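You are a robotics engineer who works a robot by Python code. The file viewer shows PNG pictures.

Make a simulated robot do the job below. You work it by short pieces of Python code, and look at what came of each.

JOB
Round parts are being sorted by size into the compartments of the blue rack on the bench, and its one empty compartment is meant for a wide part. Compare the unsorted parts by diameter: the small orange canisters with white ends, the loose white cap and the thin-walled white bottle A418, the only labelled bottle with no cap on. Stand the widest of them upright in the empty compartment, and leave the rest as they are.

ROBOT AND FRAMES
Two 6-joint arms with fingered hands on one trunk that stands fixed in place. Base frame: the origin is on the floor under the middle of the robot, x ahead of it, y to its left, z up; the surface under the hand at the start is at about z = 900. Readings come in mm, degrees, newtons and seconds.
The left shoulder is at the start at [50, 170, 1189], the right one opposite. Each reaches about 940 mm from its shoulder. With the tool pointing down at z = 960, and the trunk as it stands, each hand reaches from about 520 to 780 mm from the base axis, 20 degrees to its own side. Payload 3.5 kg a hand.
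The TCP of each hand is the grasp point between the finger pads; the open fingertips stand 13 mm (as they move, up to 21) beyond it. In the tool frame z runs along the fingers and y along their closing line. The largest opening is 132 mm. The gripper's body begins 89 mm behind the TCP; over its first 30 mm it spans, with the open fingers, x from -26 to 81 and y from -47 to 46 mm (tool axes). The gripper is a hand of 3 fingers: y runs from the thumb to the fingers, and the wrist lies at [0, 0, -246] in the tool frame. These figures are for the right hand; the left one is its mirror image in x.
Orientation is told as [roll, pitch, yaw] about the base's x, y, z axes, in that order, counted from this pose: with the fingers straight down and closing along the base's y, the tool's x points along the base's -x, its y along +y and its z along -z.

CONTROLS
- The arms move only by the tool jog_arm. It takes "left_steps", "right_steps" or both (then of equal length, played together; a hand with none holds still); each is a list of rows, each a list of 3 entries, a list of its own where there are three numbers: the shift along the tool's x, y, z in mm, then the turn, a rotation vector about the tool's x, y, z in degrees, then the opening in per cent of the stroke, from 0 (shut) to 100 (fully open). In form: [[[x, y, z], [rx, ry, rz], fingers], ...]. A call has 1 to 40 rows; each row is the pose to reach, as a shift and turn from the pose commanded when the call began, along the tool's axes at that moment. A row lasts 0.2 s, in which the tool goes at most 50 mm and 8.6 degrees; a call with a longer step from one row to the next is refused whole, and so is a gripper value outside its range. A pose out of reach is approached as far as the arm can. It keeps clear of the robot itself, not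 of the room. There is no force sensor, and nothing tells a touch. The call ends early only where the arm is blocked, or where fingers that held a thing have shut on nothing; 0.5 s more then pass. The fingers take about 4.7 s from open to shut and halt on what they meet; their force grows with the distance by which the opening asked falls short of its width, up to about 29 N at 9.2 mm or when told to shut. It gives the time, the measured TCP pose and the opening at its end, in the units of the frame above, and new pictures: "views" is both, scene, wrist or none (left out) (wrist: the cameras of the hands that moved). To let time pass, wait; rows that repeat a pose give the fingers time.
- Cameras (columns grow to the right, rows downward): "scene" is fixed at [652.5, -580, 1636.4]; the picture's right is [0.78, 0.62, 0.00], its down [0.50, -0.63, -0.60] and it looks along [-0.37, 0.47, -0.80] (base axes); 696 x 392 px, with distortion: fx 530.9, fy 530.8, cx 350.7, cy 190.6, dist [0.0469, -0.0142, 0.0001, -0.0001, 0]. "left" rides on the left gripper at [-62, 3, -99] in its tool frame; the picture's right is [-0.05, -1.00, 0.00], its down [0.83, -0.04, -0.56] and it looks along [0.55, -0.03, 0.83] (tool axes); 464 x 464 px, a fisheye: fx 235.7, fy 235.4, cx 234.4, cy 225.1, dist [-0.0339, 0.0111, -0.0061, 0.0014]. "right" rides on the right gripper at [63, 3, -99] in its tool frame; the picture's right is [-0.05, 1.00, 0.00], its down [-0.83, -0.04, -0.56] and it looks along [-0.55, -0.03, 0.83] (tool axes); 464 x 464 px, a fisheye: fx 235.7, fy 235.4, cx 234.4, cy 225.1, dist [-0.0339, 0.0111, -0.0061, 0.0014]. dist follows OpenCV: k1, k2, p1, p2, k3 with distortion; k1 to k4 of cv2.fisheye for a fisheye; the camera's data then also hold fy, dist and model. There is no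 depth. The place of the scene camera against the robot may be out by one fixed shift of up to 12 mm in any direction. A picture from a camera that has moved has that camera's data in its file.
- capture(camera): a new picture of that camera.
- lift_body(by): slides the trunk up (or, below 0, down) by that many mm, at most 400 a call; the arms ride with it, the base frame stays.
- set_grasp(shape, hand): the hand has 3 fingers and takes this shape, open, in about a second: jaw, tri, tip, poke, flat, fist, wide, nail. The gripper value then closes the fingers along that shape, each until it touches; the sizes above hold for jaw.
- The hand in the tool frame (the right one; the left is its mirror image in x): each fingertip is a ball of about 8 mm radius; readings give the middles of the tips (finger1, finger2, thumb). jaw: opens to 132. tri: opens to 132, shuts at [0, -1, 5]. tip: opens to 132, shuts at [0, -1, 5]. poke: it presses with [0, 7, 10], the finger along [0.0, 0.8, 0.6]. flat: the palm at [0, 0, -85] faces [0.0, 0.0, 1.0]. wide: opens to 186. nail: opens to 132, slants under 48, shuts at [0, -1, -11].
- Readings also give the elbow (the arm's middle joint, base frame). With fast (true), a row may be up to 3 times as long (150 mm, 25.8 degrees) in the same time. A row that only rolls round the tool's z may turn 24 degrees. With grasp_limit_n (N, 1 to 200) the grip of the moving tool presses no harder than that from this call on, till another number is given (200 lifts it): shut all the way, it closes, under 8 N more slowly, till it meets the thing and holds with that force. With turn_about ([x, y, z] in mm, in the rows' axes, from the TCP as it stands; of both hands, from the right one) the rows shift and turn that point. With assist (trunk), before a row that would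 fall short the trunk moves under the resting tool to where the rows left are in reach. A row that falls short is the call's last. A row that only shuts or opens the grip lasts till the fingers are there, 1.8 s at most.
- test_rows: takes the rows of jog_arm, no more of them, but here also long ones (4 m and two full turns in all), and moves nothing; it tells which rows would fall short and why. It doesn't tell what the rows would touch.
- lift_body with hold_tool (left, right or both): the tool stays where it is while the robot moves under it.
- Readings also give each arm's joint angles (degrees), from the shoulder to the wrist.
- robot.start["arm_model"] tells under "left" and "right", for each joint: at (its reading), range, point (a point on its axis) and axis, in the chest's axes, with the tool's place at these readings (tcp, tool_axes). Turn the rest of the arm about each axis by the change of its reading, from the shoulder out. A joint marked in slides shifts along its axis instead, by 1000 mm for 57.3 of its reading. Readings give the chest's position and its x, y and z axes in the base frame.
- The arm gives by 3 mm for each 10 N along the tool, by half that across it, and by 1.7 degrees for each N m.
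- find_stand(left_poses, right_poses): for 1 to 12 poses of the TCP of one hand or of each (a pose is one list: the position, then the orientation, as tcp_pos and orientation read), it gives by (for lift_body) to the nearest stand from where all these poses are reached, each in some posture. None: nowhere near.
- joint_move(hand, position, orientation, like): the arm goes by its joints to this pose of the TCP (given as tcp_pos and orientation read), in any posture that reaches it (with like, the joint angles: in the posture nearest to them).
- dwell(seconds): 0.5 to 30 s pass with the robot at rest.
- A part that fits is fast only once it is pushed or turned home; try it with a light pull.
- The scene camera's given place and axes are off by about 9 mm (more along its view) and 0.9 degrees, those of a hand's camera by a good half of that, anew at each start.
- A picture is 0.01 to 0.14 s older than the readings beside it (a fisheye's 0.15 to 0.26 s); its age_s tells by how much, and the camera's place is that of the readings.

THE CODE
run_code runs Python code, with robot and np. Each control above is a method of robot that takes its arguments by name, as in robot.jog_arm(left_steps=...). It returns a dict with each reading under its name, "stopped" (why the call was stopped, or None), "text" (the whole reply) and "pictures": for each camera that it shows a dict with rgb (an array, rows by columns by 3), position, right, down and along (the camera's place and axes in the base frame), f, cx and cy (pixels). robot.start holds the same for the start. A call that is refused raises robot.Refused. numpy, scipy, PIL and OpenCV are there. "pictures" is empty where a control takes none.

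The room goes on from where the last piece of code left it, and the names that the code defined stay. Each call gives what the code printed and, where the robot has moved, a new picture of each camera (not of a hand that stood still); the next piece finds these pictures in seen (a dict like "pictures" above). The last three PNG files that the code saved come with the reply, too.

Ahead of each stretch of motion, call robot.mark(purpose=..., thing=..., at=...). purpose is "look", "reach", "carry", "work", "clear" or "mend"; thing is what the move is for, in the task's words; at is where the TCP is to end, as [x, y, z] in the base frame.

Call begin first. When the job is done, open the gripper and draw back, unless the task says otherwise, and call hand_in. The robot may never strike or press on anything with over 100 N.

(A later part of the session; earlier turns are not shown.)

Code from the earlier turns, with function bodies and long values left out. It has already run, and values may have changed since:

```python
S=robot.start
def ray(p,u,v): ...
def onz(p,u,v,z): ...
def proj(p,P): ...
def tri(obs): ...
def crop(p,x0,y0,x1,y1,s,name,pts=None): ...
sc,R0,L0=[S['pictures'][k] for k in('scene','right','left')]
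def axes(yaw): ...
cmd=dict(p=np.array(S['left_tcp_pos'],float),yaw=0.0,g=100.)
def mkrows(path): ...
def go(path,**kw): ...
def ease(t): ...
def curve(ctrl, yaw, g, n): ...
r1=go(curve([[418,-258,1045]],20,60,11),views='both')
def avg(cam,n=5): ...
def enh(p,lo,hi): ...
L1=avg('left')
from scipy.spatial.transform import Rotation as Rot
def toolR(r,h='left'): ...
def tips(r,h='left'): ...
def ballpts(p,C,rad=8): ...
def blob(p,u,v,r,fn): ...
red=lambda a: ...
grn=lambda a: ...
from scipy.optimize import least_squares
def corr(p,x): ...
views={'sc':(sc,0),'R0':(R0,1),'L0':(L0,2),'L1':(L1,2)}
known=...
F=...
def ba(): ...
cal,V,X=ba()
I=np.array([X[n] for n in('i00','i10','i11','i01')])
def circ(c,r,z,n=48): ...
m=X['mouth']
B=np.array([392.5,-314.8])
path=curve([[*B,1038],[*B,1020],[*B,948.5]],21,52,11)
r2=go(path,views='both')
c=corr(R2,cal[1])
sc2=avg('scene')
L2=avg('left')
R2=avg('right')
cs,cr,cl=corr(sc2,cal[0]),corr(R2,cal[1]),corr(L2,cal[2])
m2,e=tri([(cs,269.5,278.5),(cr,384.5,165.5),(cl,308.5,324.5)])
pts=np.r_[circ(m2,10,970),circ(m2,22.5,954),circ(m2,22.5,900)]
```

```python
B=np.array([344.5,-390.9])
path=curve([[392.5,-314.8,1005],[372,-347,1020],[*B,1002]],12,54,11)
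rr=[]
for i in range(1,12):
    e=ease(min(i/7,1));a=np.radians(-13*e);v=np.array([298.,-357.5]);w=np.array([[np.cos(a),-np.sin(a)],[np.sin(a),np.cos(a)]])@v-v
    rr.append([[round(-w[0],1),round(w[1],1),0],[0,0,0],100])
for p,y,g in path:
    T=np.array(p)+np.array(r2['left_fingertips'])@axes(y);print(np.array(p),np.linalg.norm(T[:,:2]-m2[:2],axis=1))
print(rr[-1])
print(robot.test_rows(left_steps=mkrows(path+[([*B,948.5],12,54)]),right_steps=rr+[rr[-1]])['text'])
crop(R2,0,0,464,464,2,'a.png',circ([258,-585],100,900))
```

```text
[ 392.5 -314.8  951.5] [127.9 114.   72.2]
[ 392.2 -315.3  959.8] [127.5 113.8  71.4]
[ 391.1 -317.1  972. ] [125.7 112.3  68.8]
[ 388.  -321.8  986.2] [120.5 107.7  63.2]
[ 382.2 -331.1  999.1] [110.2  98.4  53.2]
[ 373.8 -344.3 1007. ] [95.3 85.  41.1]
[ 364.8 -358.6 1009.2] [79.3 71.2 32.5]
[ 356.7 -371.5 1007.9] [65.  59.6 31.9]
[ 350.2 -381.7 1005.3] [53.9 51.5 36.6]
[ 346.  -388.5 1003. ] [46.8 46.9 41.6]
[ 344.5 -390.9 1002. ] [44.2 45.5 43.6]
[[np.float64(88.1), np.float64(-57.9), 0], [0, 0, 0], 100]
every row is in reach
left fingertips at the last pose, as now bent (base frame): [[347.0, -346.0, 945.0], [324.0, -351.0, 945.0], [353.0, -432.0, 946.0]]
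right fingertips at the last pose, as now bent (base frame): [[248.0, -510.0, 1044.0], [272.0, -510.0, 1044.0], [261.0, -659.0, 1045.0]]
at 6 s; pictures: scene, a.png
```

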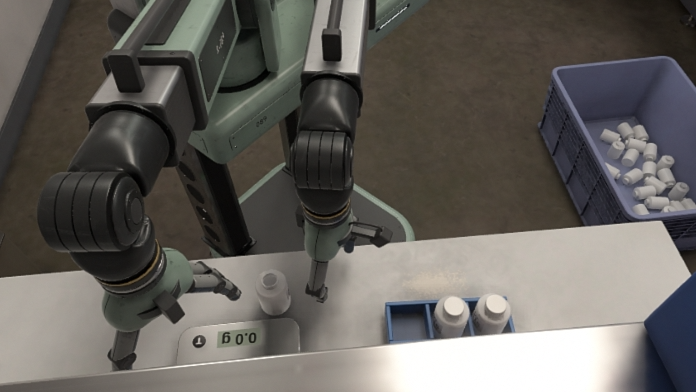

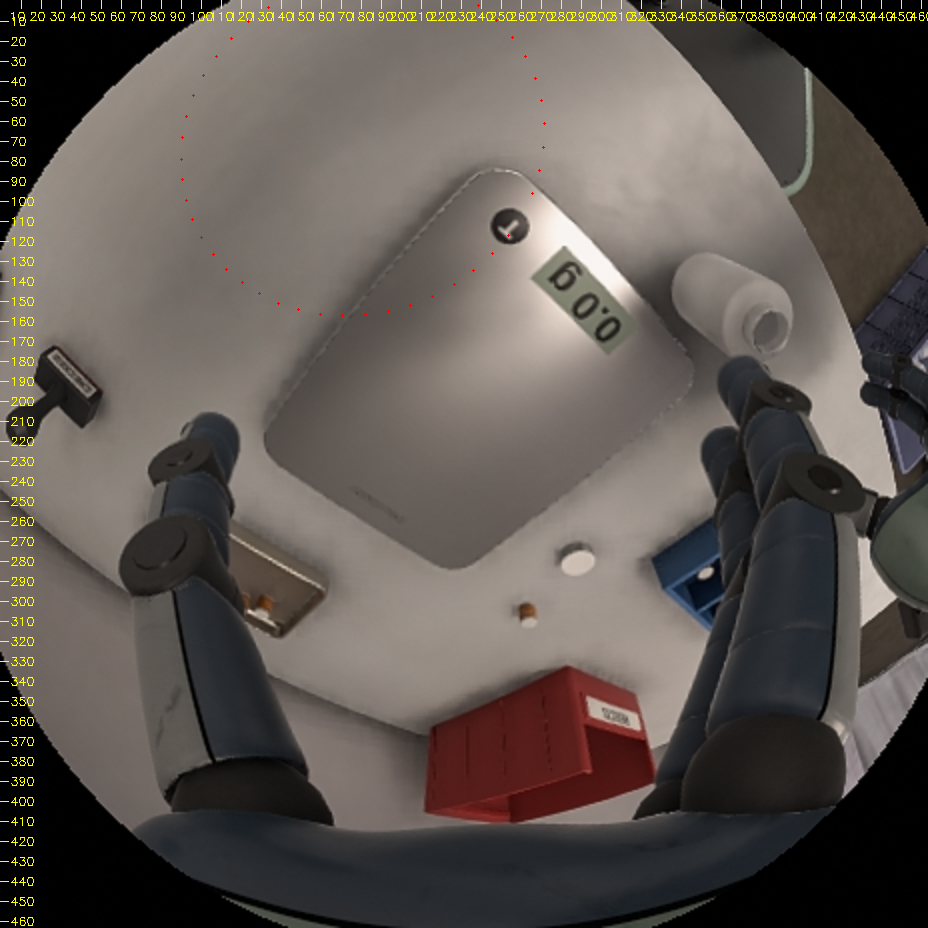

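```python
robot.mark(purpose='mend',thing='white bottle A418, which has shifted',at=[344.5,-390.9,948.5])
rr=[[[float(a) for a in r[0]],r[1],r[2]] for r in rr]
r3=go(path,right_steps=rr,views='both')
sc3=avg('scene');L3=avg('left');R3=avg('right')
cs,cr,cl=corr(sc3,cal[0]),corr(R3,cal[1]),corr(L3,cal[2])
crop(enh(cl,0,200),130,100,350,260,5,'a.png',np.r_[pts,ballpts(cl,tips(r3))])
crop(cr,310,140,464,300,6,'b.png',np.r_[pts,ballpts(cr,tips(r3))])
```

```text
{'stopped': None, 'clock': 9.7, 'left_tcp_pos': [344.7, -390.3, 1003.5], 'left_orientation': [0.3, -0.1, 12.0], 'left_grip_width': 70.6, 'left_shape': 'jaw', 'left_fingertips': [[-12.5, 42.7, 5.0], [12.2, 43.5, 5.2], [0.0, -44.2, 4.1]], 'left_joint angles': [-62.2, 95.6, 0.0, 12.4, -0.1, -95.8, 164.2], 'left_elbow': [297.2, -302.0, 1239.1], 'right_tcp_pos': [260.6, -584.3, 1048.9], "left joints allow a turn about the tool's z of": [330.0, 0.0], 'chest position': [0.2, -1.3, 1187.2]}
at 10 s; pictures: scene, right, left, a.png, b.png
```

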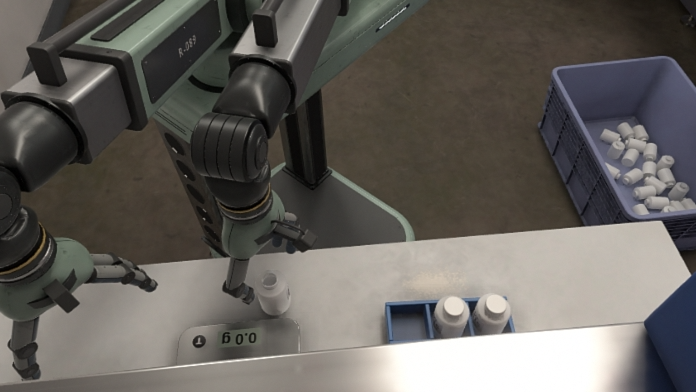

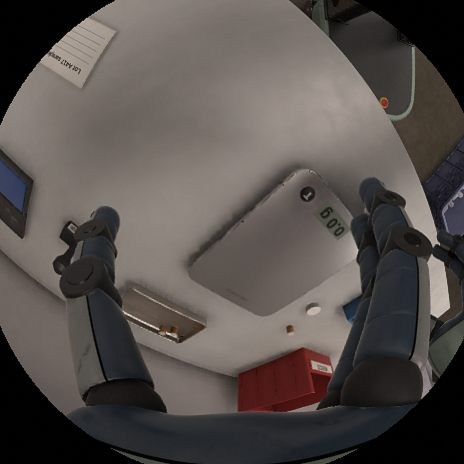

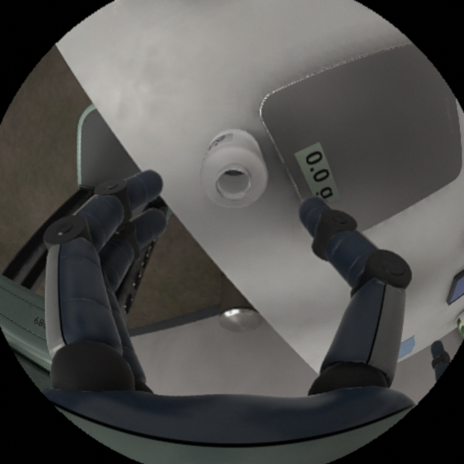

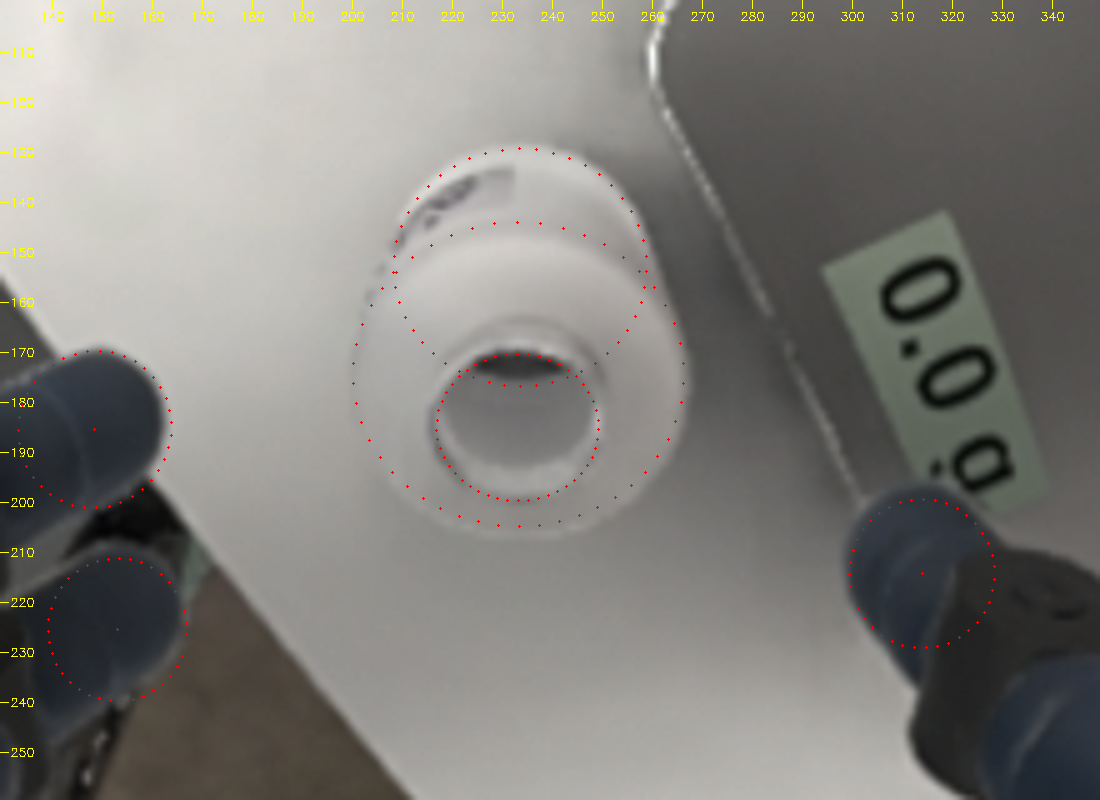

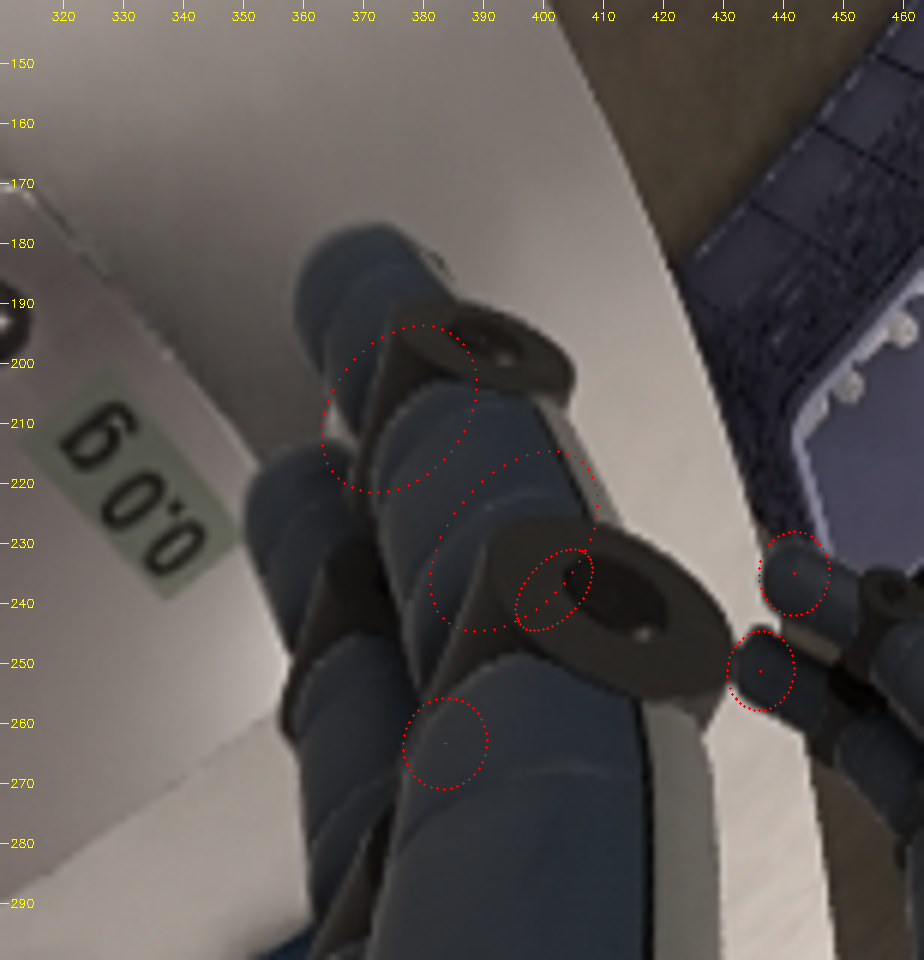

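```python
robot.mark(purpose='reach',thing='white bottle A418',at=[345.3,-391,948.5])
r4=go(curve([[345.0,-391.1,947.5]],12,54,6),views='both')
L4=avg('left');cl=corr(L4,cal[2])
crop(enh(cl,0,200),130,120,350,280,5,'a.png',np.r_[pts,ballpts(cl,tips(r4))])
```

```text
{'stopped': None, 'clock': 11.5, 'left_tcp_pos': [344.1, -391.3, 947.2], 'left_orientation': [0.3, -0.1, 12.0], 'left_grip_width': 70.7, 'left_shape': 'jaw', 'left_fingertips': [[-12.5, 42.7, 5.0], [12.2, 43.5, 5.2], [0.0, -44.2, 4.1]], 'left_joint angles': [-62.2, 90.6, 0.0, 12.3, -0.1, -90.8, 164.2], 'left_elbow': [297.3, -303.1, 1195.6], 'right_tcp_pos': [260.6, -584.4, 1049.1], "left joints allow a turn about the tool's z of": [330.0, 0.0], 'chest position': [0.2, -1.3, 1187.2]}
at 11 s; pictures: scene, left, a.png
```

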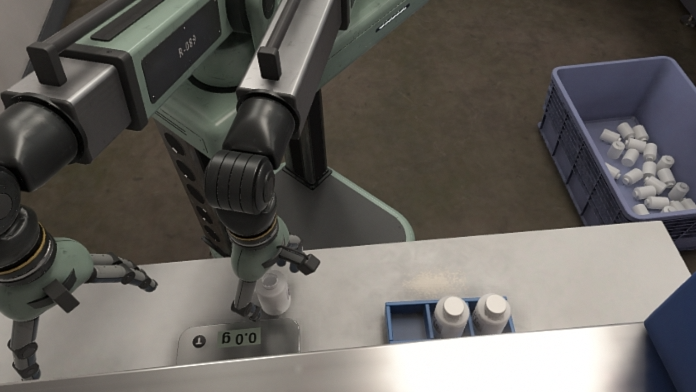

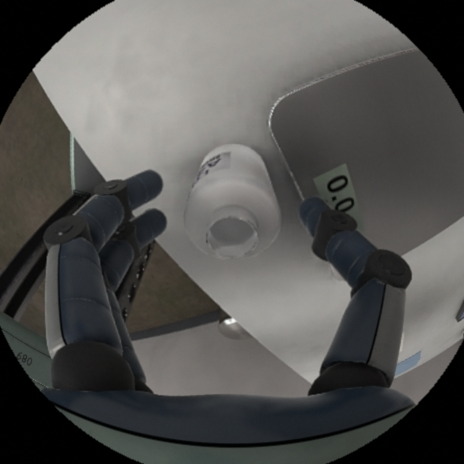

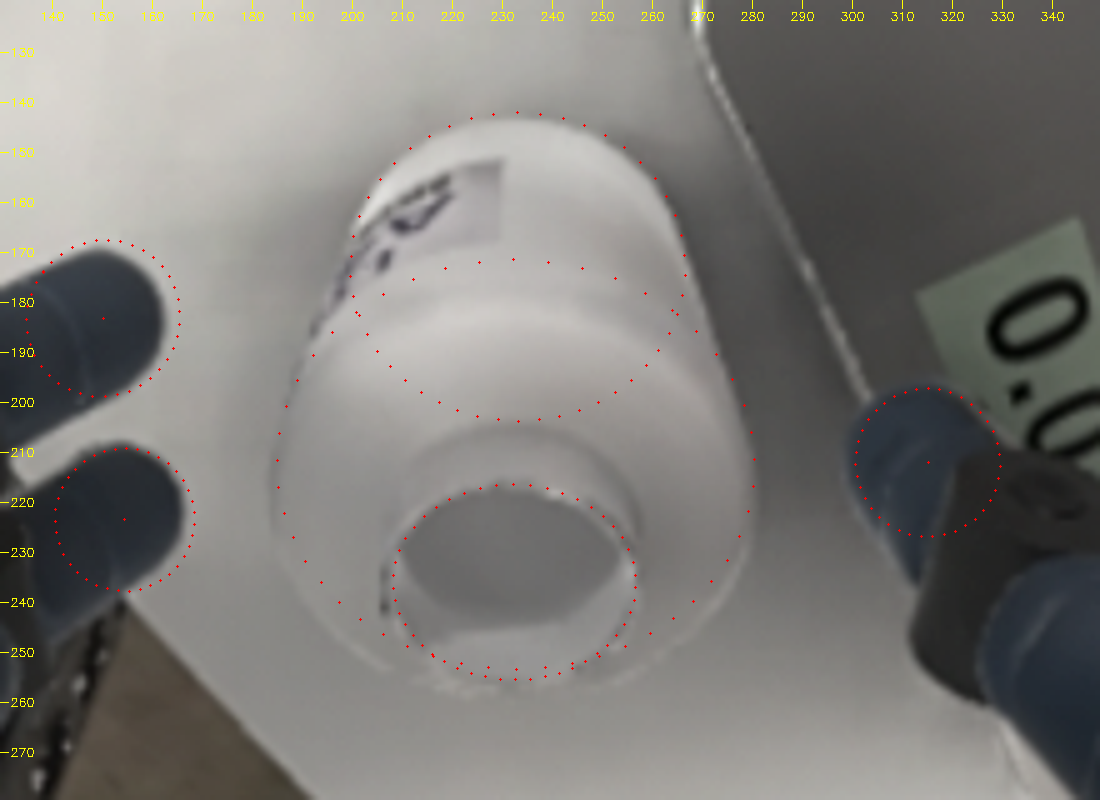

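```python
r5=go([(cmd['p'],12,0)],grasp_limit_n=4,views='both')
L5=avg('left');cl=corr(L5,cal[2])
crop(enh(cl,0,200),130,120,350,280,5,'a.png',np.r_[pts,ballpts(cl,tips(r5))])
print(r5['text'])
```

```text
{'stopped': None, 'clock': 13.3, 'left_tcp_pos': [344.1, -391.3, 947.0], 'left_orientation': [0.3, -0.1, 12.0], 'left_grip_width': 35.8, 'left_shape': 'jaw', 'left_fingertips': [[-12.0, 26.9, 5.4], [12.4, 27.0, 4.7], [-0.1, -26.0, 4.1]], 'left_joint angles': [-62.2, 90.6, 0.0, 12.3, -0.1, -90.8, 164.2], 'left_elbow': [297.3, -303.1, 1195.6], 'right_tcp_pos': [260.6, -584.4, 1049.1], "left joints allow a turn about the tool's z of": [330.0, 0.0], 'chest position': [0.2, -1.3, 1187.2]}
clock: 13.3
left_tcp_pos: [344.1, -391.3, 947.0]
left_orientation: [0.3, -0.1, 12.0]
left_grip_width: 35.8
left_shape: jaw
left_fingertips: [[-12.0, 26.9, 5.4], [12.4, 27.0, 4.7], [-0.1, -26.0, 4.1]]
left_joint angles: [-62.2, 90.6, 0.0, 12.3, -0.1, -90.8, 164.2]
left_elbow: [297.3, -303.1, 1195.6]
right_tcp_pos: [260.6, -584.4, 1049.1]
right_orientation: [0.1, 0.0, 0.0]
right_grip_width: 131.8
right_shape: jaw
right_fingertips: [[12.0, 73.9, 4.8], [-11.4, 74.1, 4.8], [-0.1, -74.7, 4.3]]
right_joint angles: [63.0, 103.1, 0.0, 3.2, 0.0, -103.2, -153.1]
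right_elbow: [215.1, -494.9, 1272.9]
left joints allow a turn about the tool's z of: [330.0, 0.0]
trunk travel left (down, up): [-674.0, 36.0]
chest position: [0.2, -1.3, 1187.2]
chest axes: [[1.0, 0.0, 0.0004], [0.0, 1.0, 0.0011], [-0.0004, -0.0011, 1.0]]
at 13 s; pictures: scene, left, a.png
```

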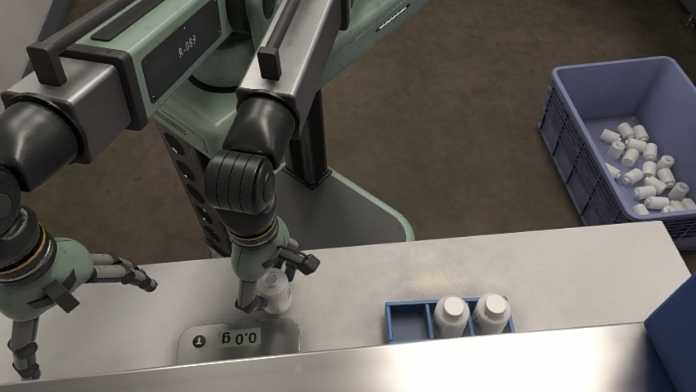

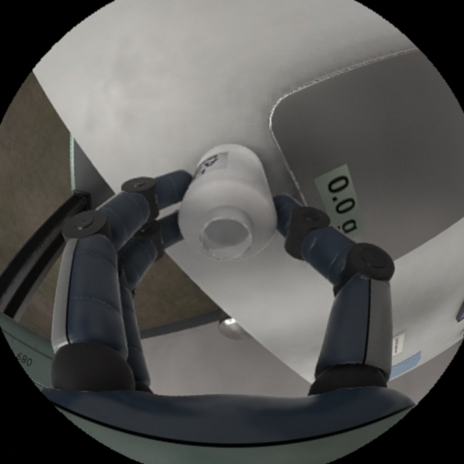

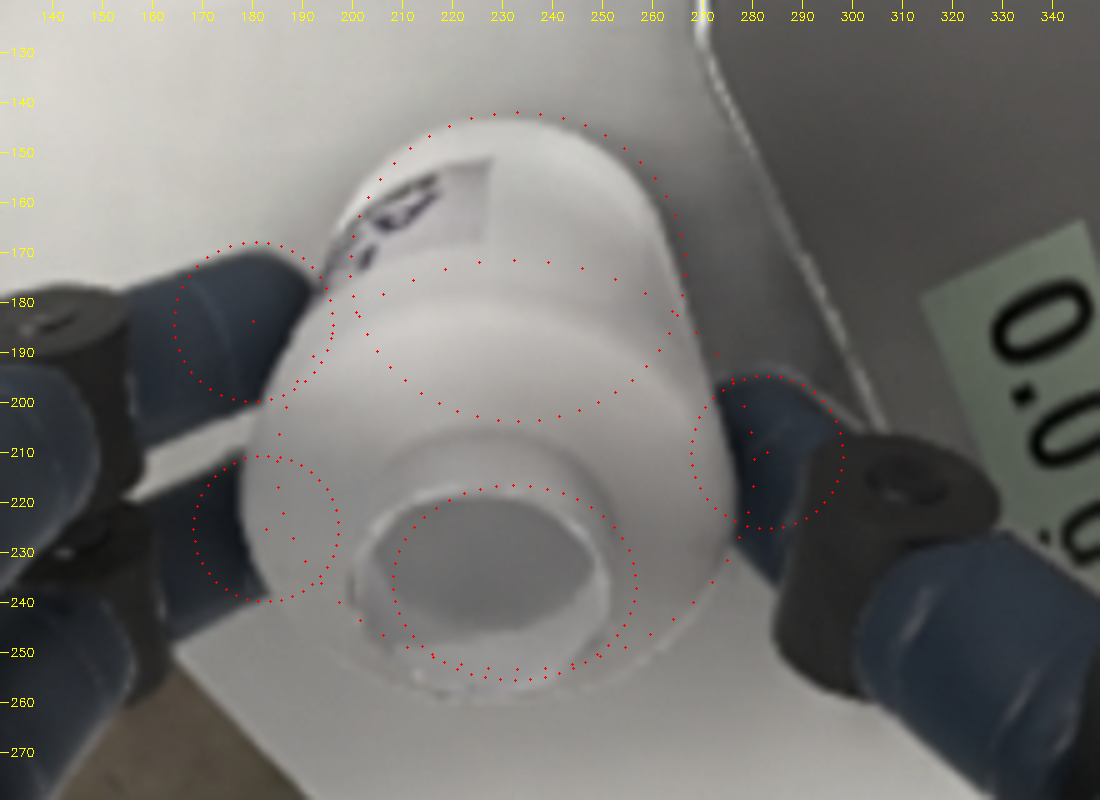

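```python
mm=onz(cl,226.5,237,970);off=toolR(r5).T@(mm-np.array(r5['left_tcp_pos']));print(mm,off)
C=I.mean(0)
tgt=C-np.array([off[0],off[1],0])@axes(31);tgt[2]=994;print(tgt)
path=curve([[345,-391.1,1030],[370,-380,1030],[tgt[0]-8,tgt[1]-4,1040],tgt],31,0,17)
for p,y,g in path:print(np.array(p))
robot.mark(purpose='carry',thing='white bottle A418 to the empty compartment of the blue rack',at=[float(tgt[0]),float(tgt[1]),952])
r6=go(path,views='both')
L6=avg('left');cl=corr(L6,cal[2]);sc6=avg('scene');cs=corr(sc6,cal[0])
def held(r,off):
    return np.array(r['left_tcp_pos'])+np.r_[circ(off,10,off[2]),circ(off,22.5,off[2]+16),circ(off,22.5,off[2]+70)]@toolR(r).T
rim=np.concatenate([np.linspace(I[i],I[(i+1)%4],20) for i in range(4)])
crop(enh(cl,0,200),130,70,350,280,6,'a.png',np.r_[held(r6,off),rim])
crop(cs,360,230,520,360,7,'b.png',np.r_[held(r6,off),rim])
```

```text
[ 345.  -388.3  970. ] [ -1.6   2.8 -23. ]
[ 526.8 -306.7  994. ]
[ 345.  -391.1  950.1]
[ 345.2 -391.   957.5]
[ 345.9 -390.7  969. ]
[ 348.5 -389.5  983.7]
[ 355.6 -386.3  999.7]
[ 369.4 -380.  1012.8]
[ 387.7 -371.5 1020.8]
[ 407.9 -362.2 1024.9]
[ 428.7 -352.5 1026.6]
[ 449.3 -343.  1026.3]
[ 468.9 -333.8 1024.5]
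[ 486.9 -325.4 1021.2]
[ 502.6 -318.2 1016.5]
[ 514.9 -312.4 1010.2]
[ 522.9 -308.6 1002.9]
[ 526.2 -307.   996.5]
[ 526.8 -306.7  994. ]
{'stopped': None, 'clock': 17.3, 'left_tcp_pos': [526.0, -306.4, 996.3], 'left_orientation': [0.1, -0.1, 31.1], 'left_grip_width': 36.2, 'left_shape': 'jaw', 'left_fingertips': [[-12.0, 26.9, 5.4], [12.4, 27.0, 4.7], [-0.1, -26.0, 4.1]], 'left_joint angles': [-44.9, 94.6, 0.0, 14.7, 0.0, -94.7, 166.0], 'left_elbow': [457.5, -234.6, 1236.5], 'right_tcp_pos': [260.7, -584.0, 1048.8], "left joints allow a turn about the tool's z of": [330.0, 0.0], 'chest position': [0.4, -1.2, 1187.2]}
at 17 s; pictures: scene, left, a.png, b.png
```

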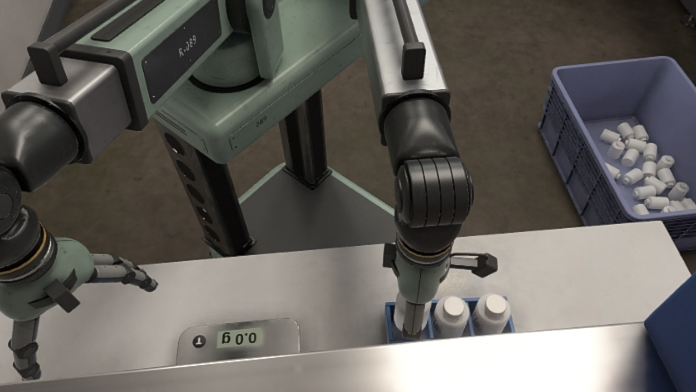

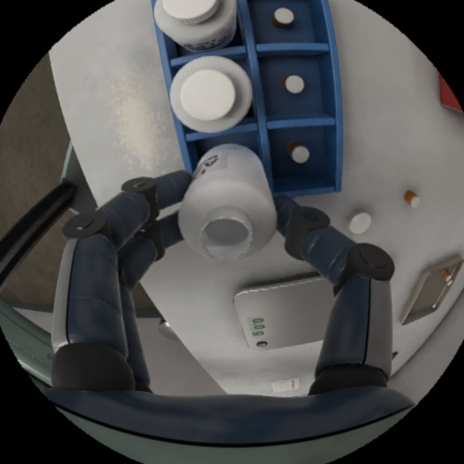

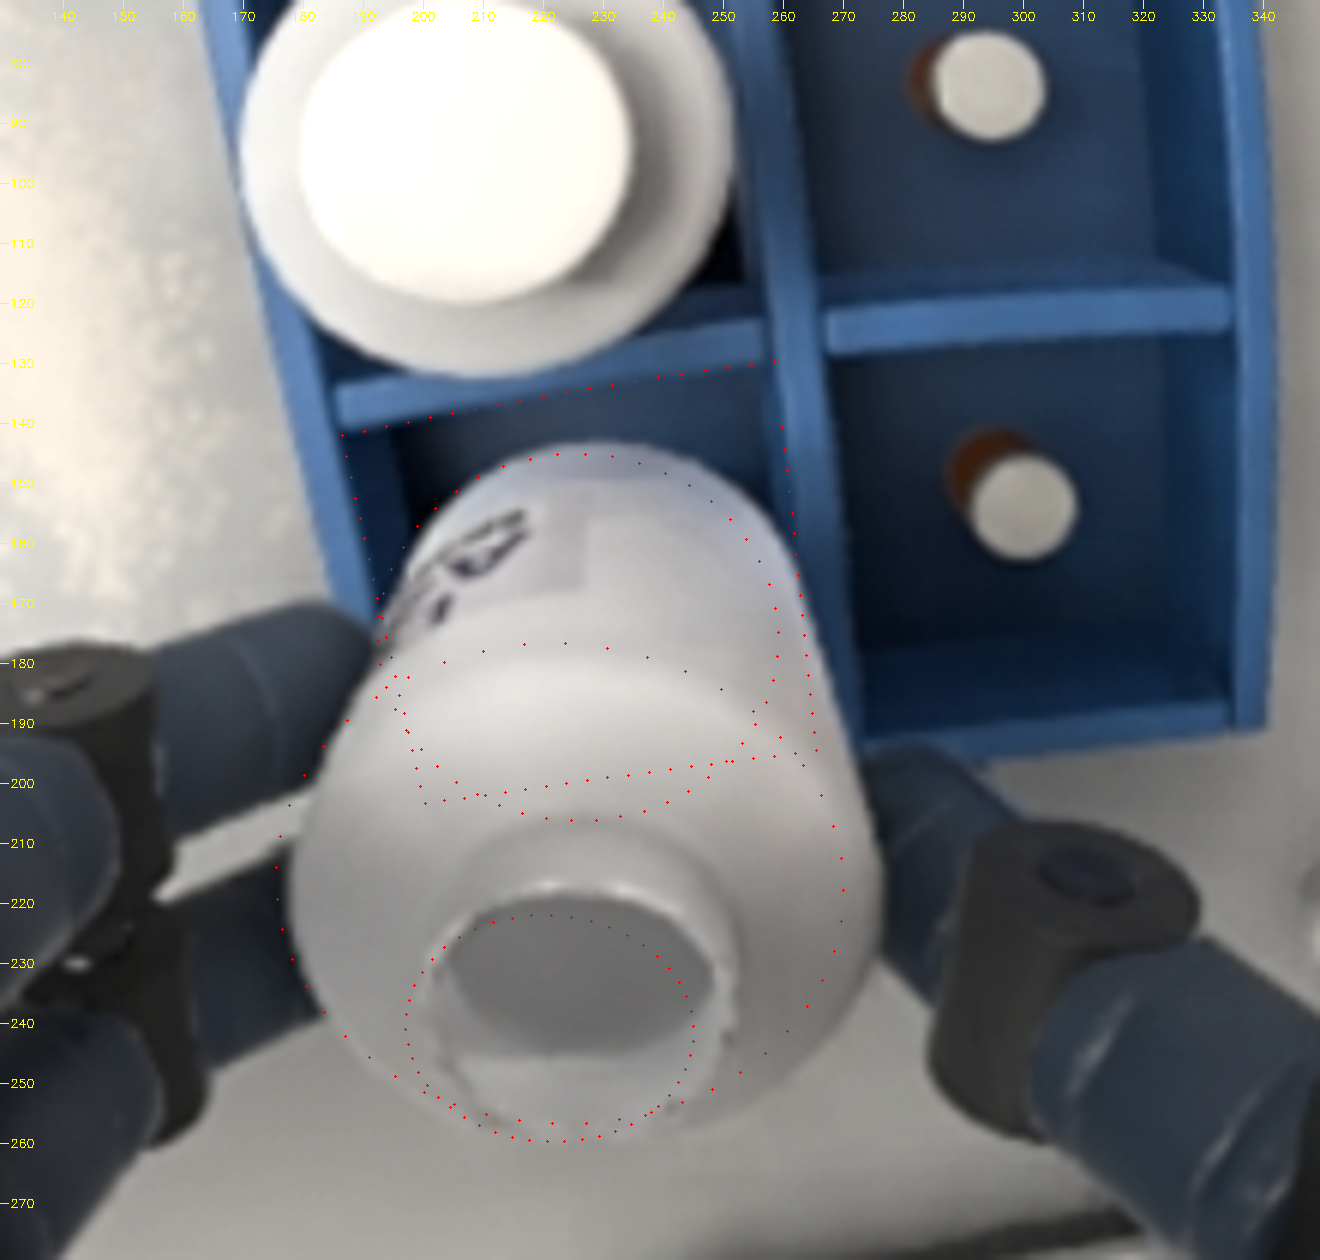

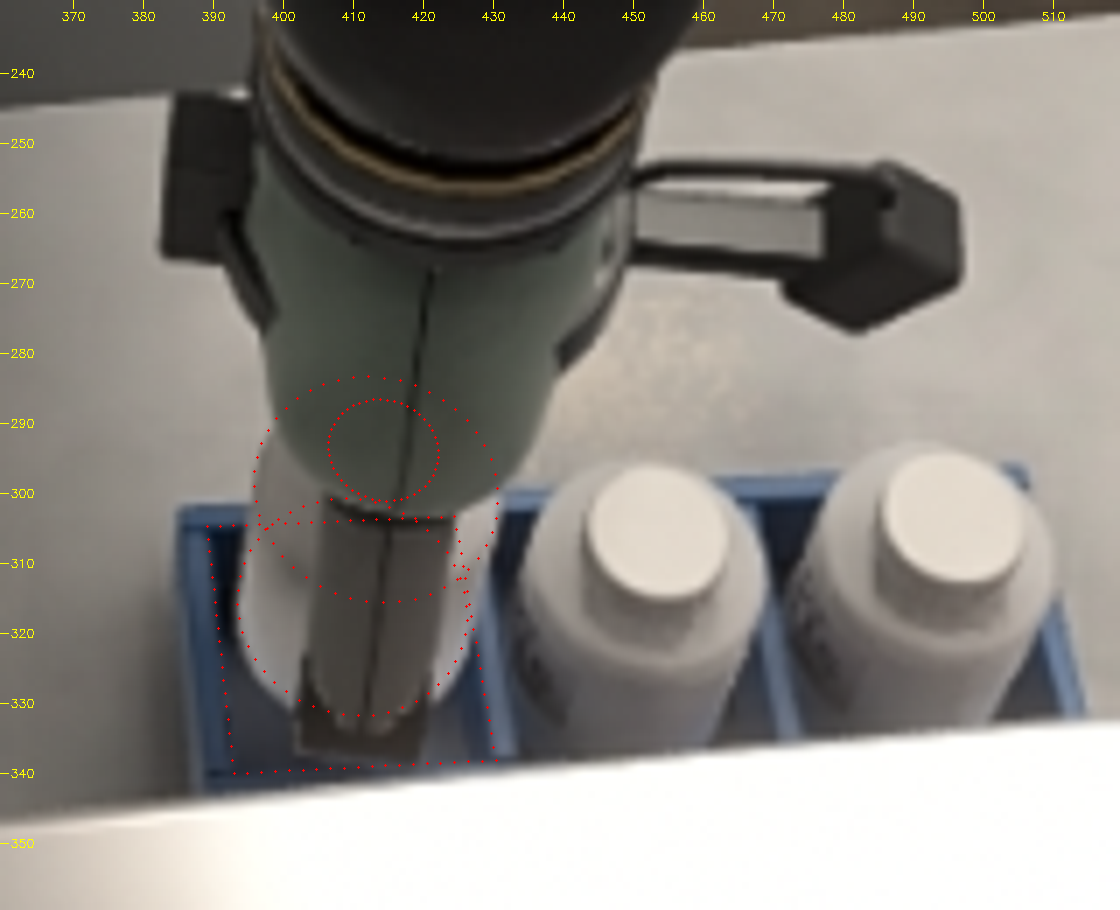

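```python
zb=cl['position'][2]-(corr(L4,cal[2])['position'][2]-900)
E=np.array([onz(cl,u,v,zb) for u,v in[(228,143),(215,145.3),(205,151),(199,158),(240,144.5),(250,149),(257,156.5)]])
o=least_squares(lambda c:np.linalg.norm(E[:,:2]-c,axis=1)-22.5,C[:2]);print('foot',o.x,zb,o.fun)
print('mouth',onz(cl,226.5,237.5,zb+70))
a,b=onz(cl,186,141.3,933.3),onz(cl,258,129.2,933.3);c2=onz(cl,340.5,191,933.3)
print(a,b,c2,'model',I[1],I[2],X['c02'])
n=(b-a)/np.linalg.norm(b-a);u=np.array([-n[1],n[0],0]);Cc=(a+b)/2-u*25.6;print('centre',Cc,np.linalg.norm(b-a),Cc[:2]-o.x)
for r,L in((r1,L1),(r2,L2),(r3,L3),(r4,L4),(r5,L5),(r6,L6)):print(toolR(r).T@(L['position']-np.array(r['left_tcp_pos'])))
# floor height of the rack from an inner floor corner
for z in(902,904,906):print(z,onz(V['L1'],343.5,91.5,z),onz(V['L1'],332,47.5,z),I[3],I[2])
```

```text
foot [ 528.4 -303.7] 948.7121724205122 [-0.4 -0.2  0.2  0.3 -0.1  0.3  0.2]
mouth [ 528.8 -304.  1018.7]
[ 528.4 -267.1  933.3] [ 563.4 -304.4  933.3] [ 564.9 -389.1  933.3] model [ 528.1 -267.8  933.4] [ 563.3 -305.   933.4] [ 564.2 -389.7  933.3]
centre [ 527.2 -303.2  933.3] 51.21744822203714 [-1.1  0.4]
[-63.    3.1 -99.5]
[-61.8   4.7 -99. ]
[-64.    3.7 -98. ]
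[-63.1   4.6 -98.9]
[-63.1   4.6 -99. ]
[-65.9   2.2 -98.5]
902 [ 525.9 -341.5  902. ] [ 564.3 -308.   902. ] [ 525.2 -339.6  933.3] [ 563.3 -305.   933.4]
904 [ 525.5 -340.7  904. ] [ 563.6 -307.4  904. ] [ 525.2 -339.6  933.3] [ 563.3 -305.   933.4]
906 [ 525.  -339.8  906. ] [ 562.8 -306.8  906. ] [ 525.2 -339.6  933.3] [ 563.3 -305.   933.4]
at 17 s; pictures: none, as the robot has not moved
```

```python
T=cmd['p'][:2]+np.array([-1.0,0.4])
r7=go(curve([[*T,990],[*T,980],[*T,951]],31,0,9),views='both')
L7=avg('left');cl=corr(L7,cal[2]);sc7=avg('scene');cs=corr(sc7,cal[0])
crop(enh(cl,0,200),130,70,370,280,5,'a.png',rim)
crop(cs,360,230,520,360,7,'b.png',rim)
```

```text
{'stopped': None, 'clock': 19.5, 'left_tcp_pos': [526.2, -305.0, 952.7], 'left_orientation': [0.1, -0.1, 31.1], 'left_grip_width': 36.2, 'left_shape': 'jaw', 'left_fingertips': [[-12.0, 26.9, 5.4], [12.4, 27.0, 4.7], [-0.1, -26.0, 4.1]], 'left_joint angles': [-44.9, 91.0, 0.0, 14.4, 0.0, -91.0, 166.0], 'left_elbow': [454.7, -233.5, 1197.7], 'right_tcp_pos': [260.7, -584.0, 1048.9], "left joints allow a turn about the tool's z of": [330.0, 0.0], 'chest position': [0.4, -1.2, 1187.2]}
at 19 s; pictures: scene, left, a.png, b.png
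```

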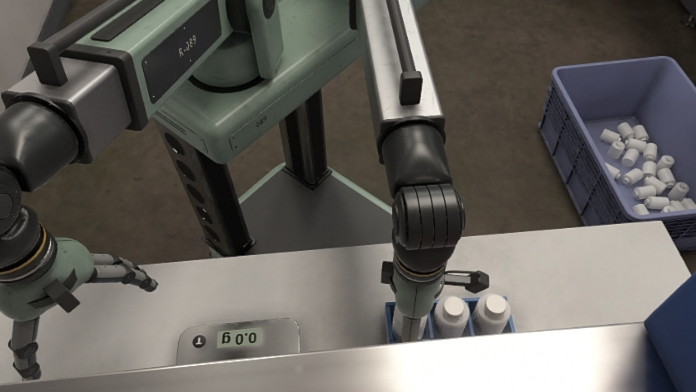

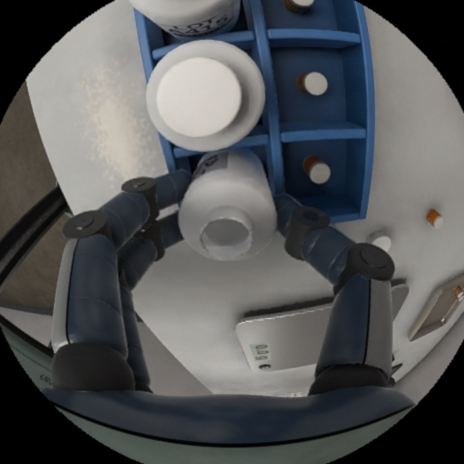

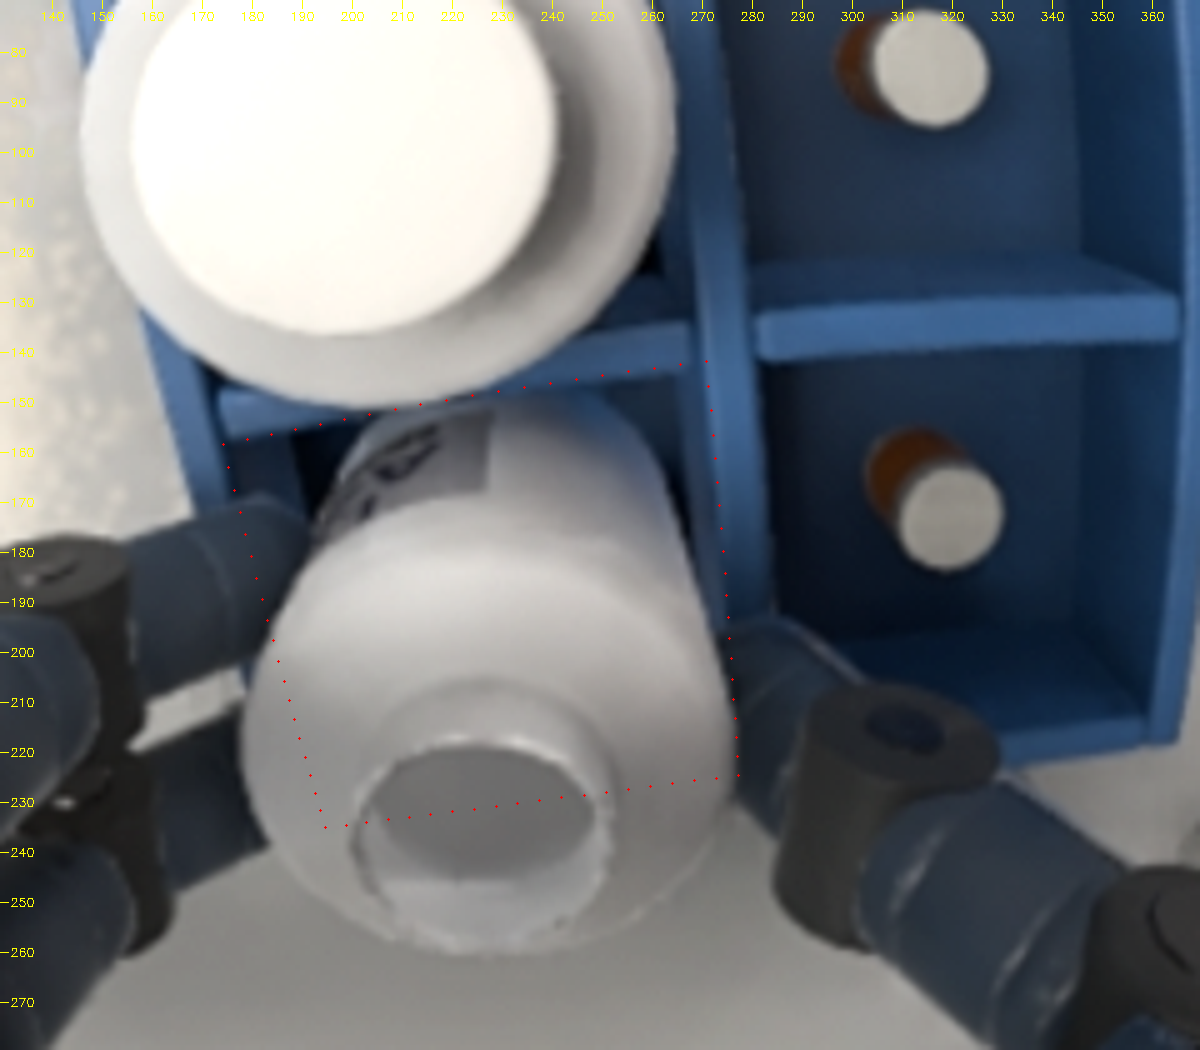

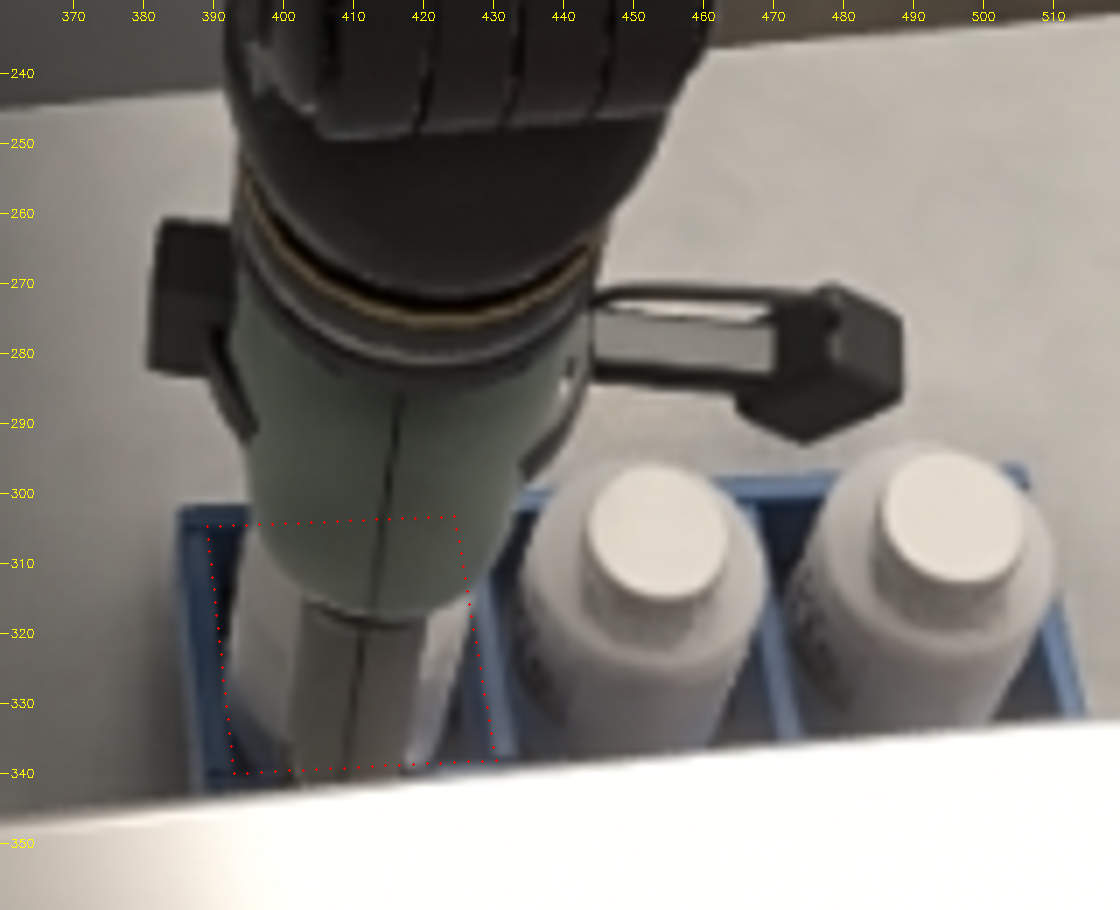

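```python
robot.mark(purpose='clear',thing='white bottle A418',at=[500,-255,1065])
p0=cmd['p'].copy();cmd['g']=52
path=[(p0,31,52)]+curve([[p0[0],p0[1],1020],[p0[0],p0[1],1055],[500,-255,1065]],29,66,10)
r8=go(path,views='both')
L8=avg('left');cl=corr(L8,cal[2]);sc8=avg('scene');cs=corr(sc8,cal[0])
pts=np.r_[circ(C,10,975),circ(C,22.5,959)]
chk=np.array([X[k] for k in('loosecap','can0','can1','can2','cap1','cap2','c00','c02','c30')])
crop(enh(cl,0,220),180,0,464,260,5,'a.png',np.r_[rim,pts,chk])
crop(cs,360,260,520,360,8,'b.png',np.r_[rim,pts,chk])
```

```text
{'stopped': None, 'clock': 23.1, 'left_tcp_pos': [499.9, -253.4, 1067.1], 'left_orientation': [-0.1, -0.2, 29.4], 'left_grip_width': 85.1, 'left_shape': 'jaw', 'left_fingertips': [[-12.1, 51.1, 5.2], [12.7, 50.8, 5.2], [0.4, -52.3, 4.3]], 'left_joint angles': [-43.3, 101.4, 0.0, 12.0, -0.2, -101.4, 162.6], 'left_elbow': [425.2, -188.4, 1294.0], 'right_tcp_pos': [260.7, -583.9, 1048.9], "left joints allow a turn about the tool's z of": [330.0, -10.0], 'chest position': [0.4, -1.1, 1187.2]}
at 23 s; pictures: scene, left, a.png, b.png
```

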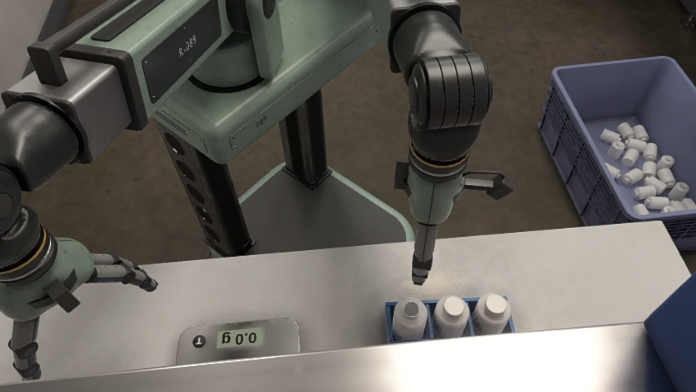

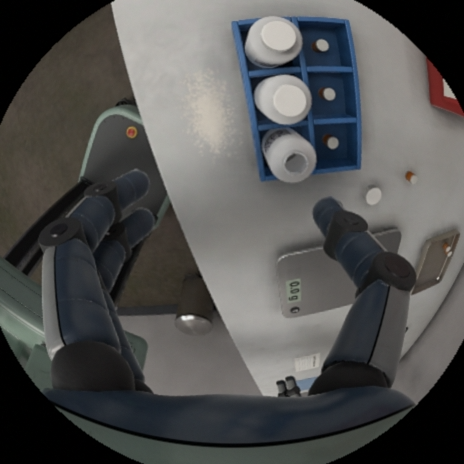

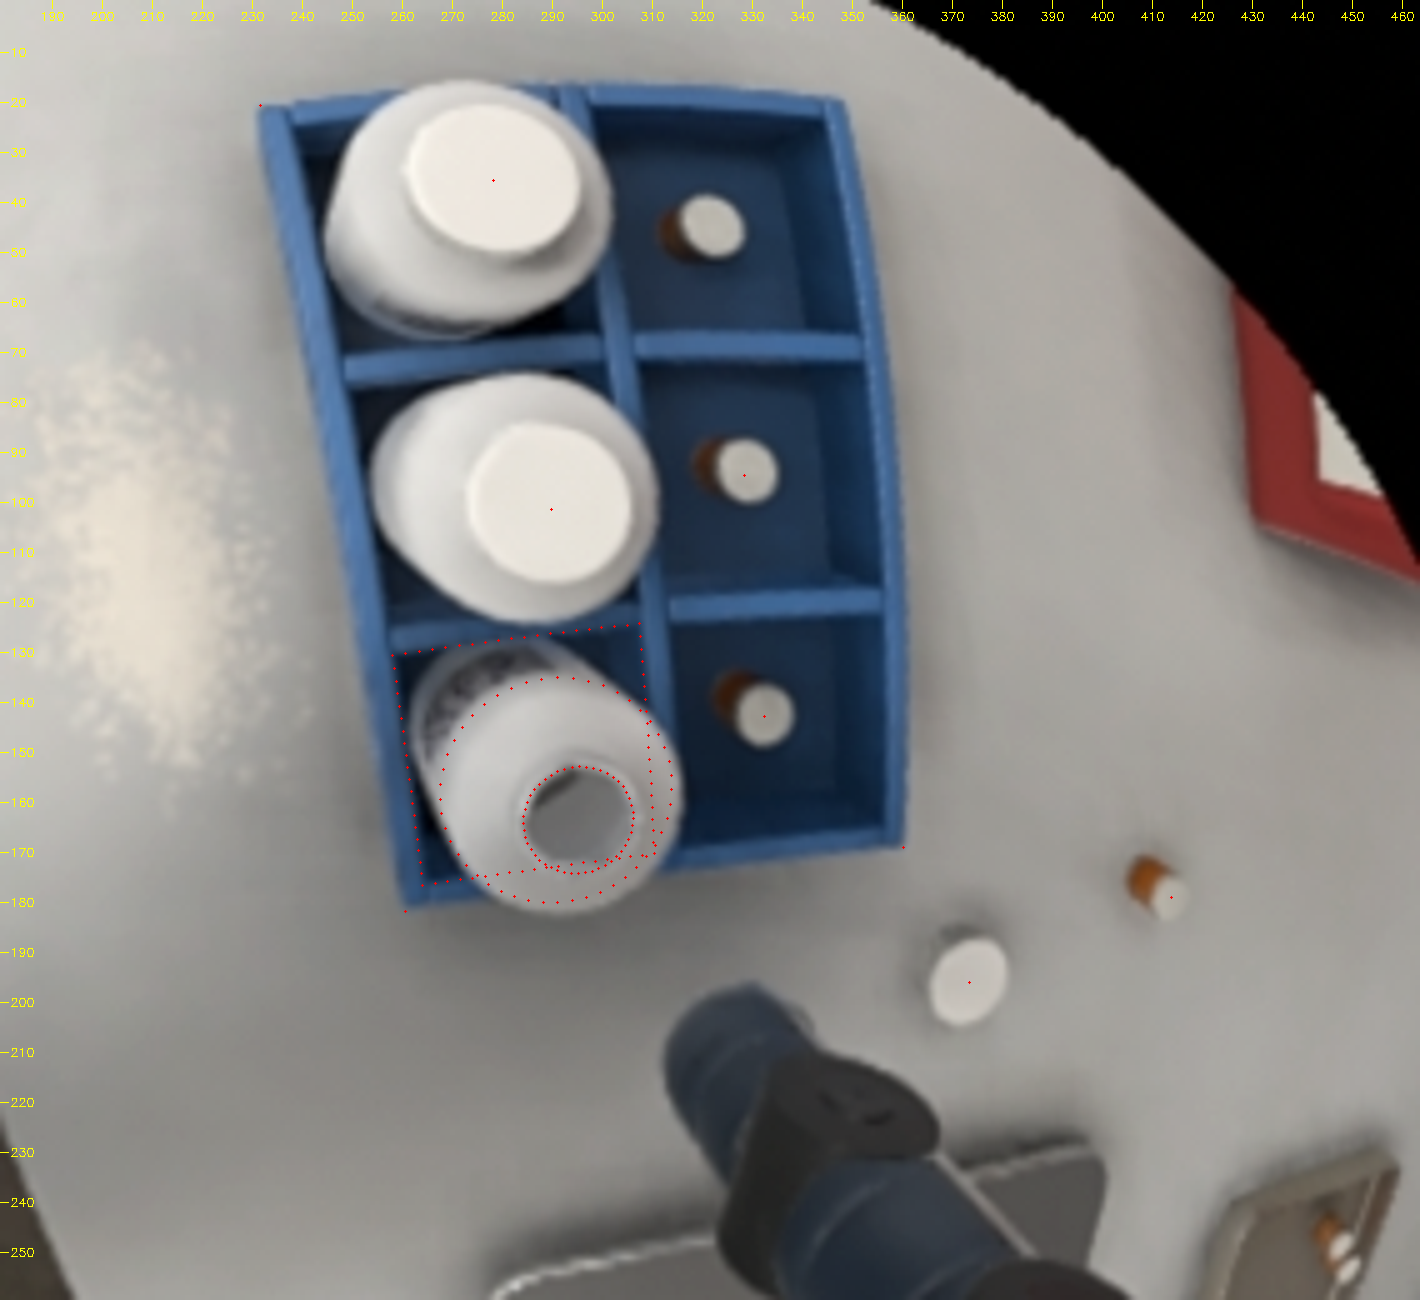

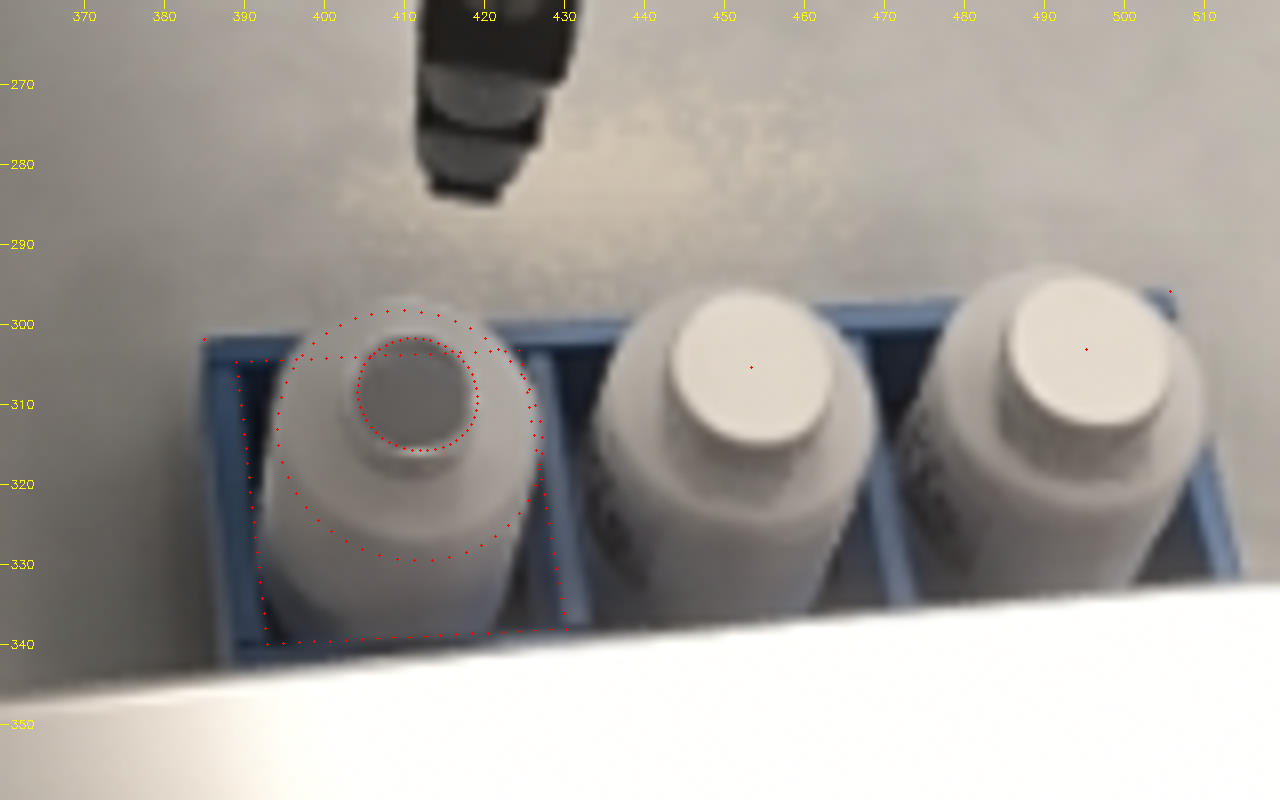

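Request:
hand_in()

```text
Handed in.
```

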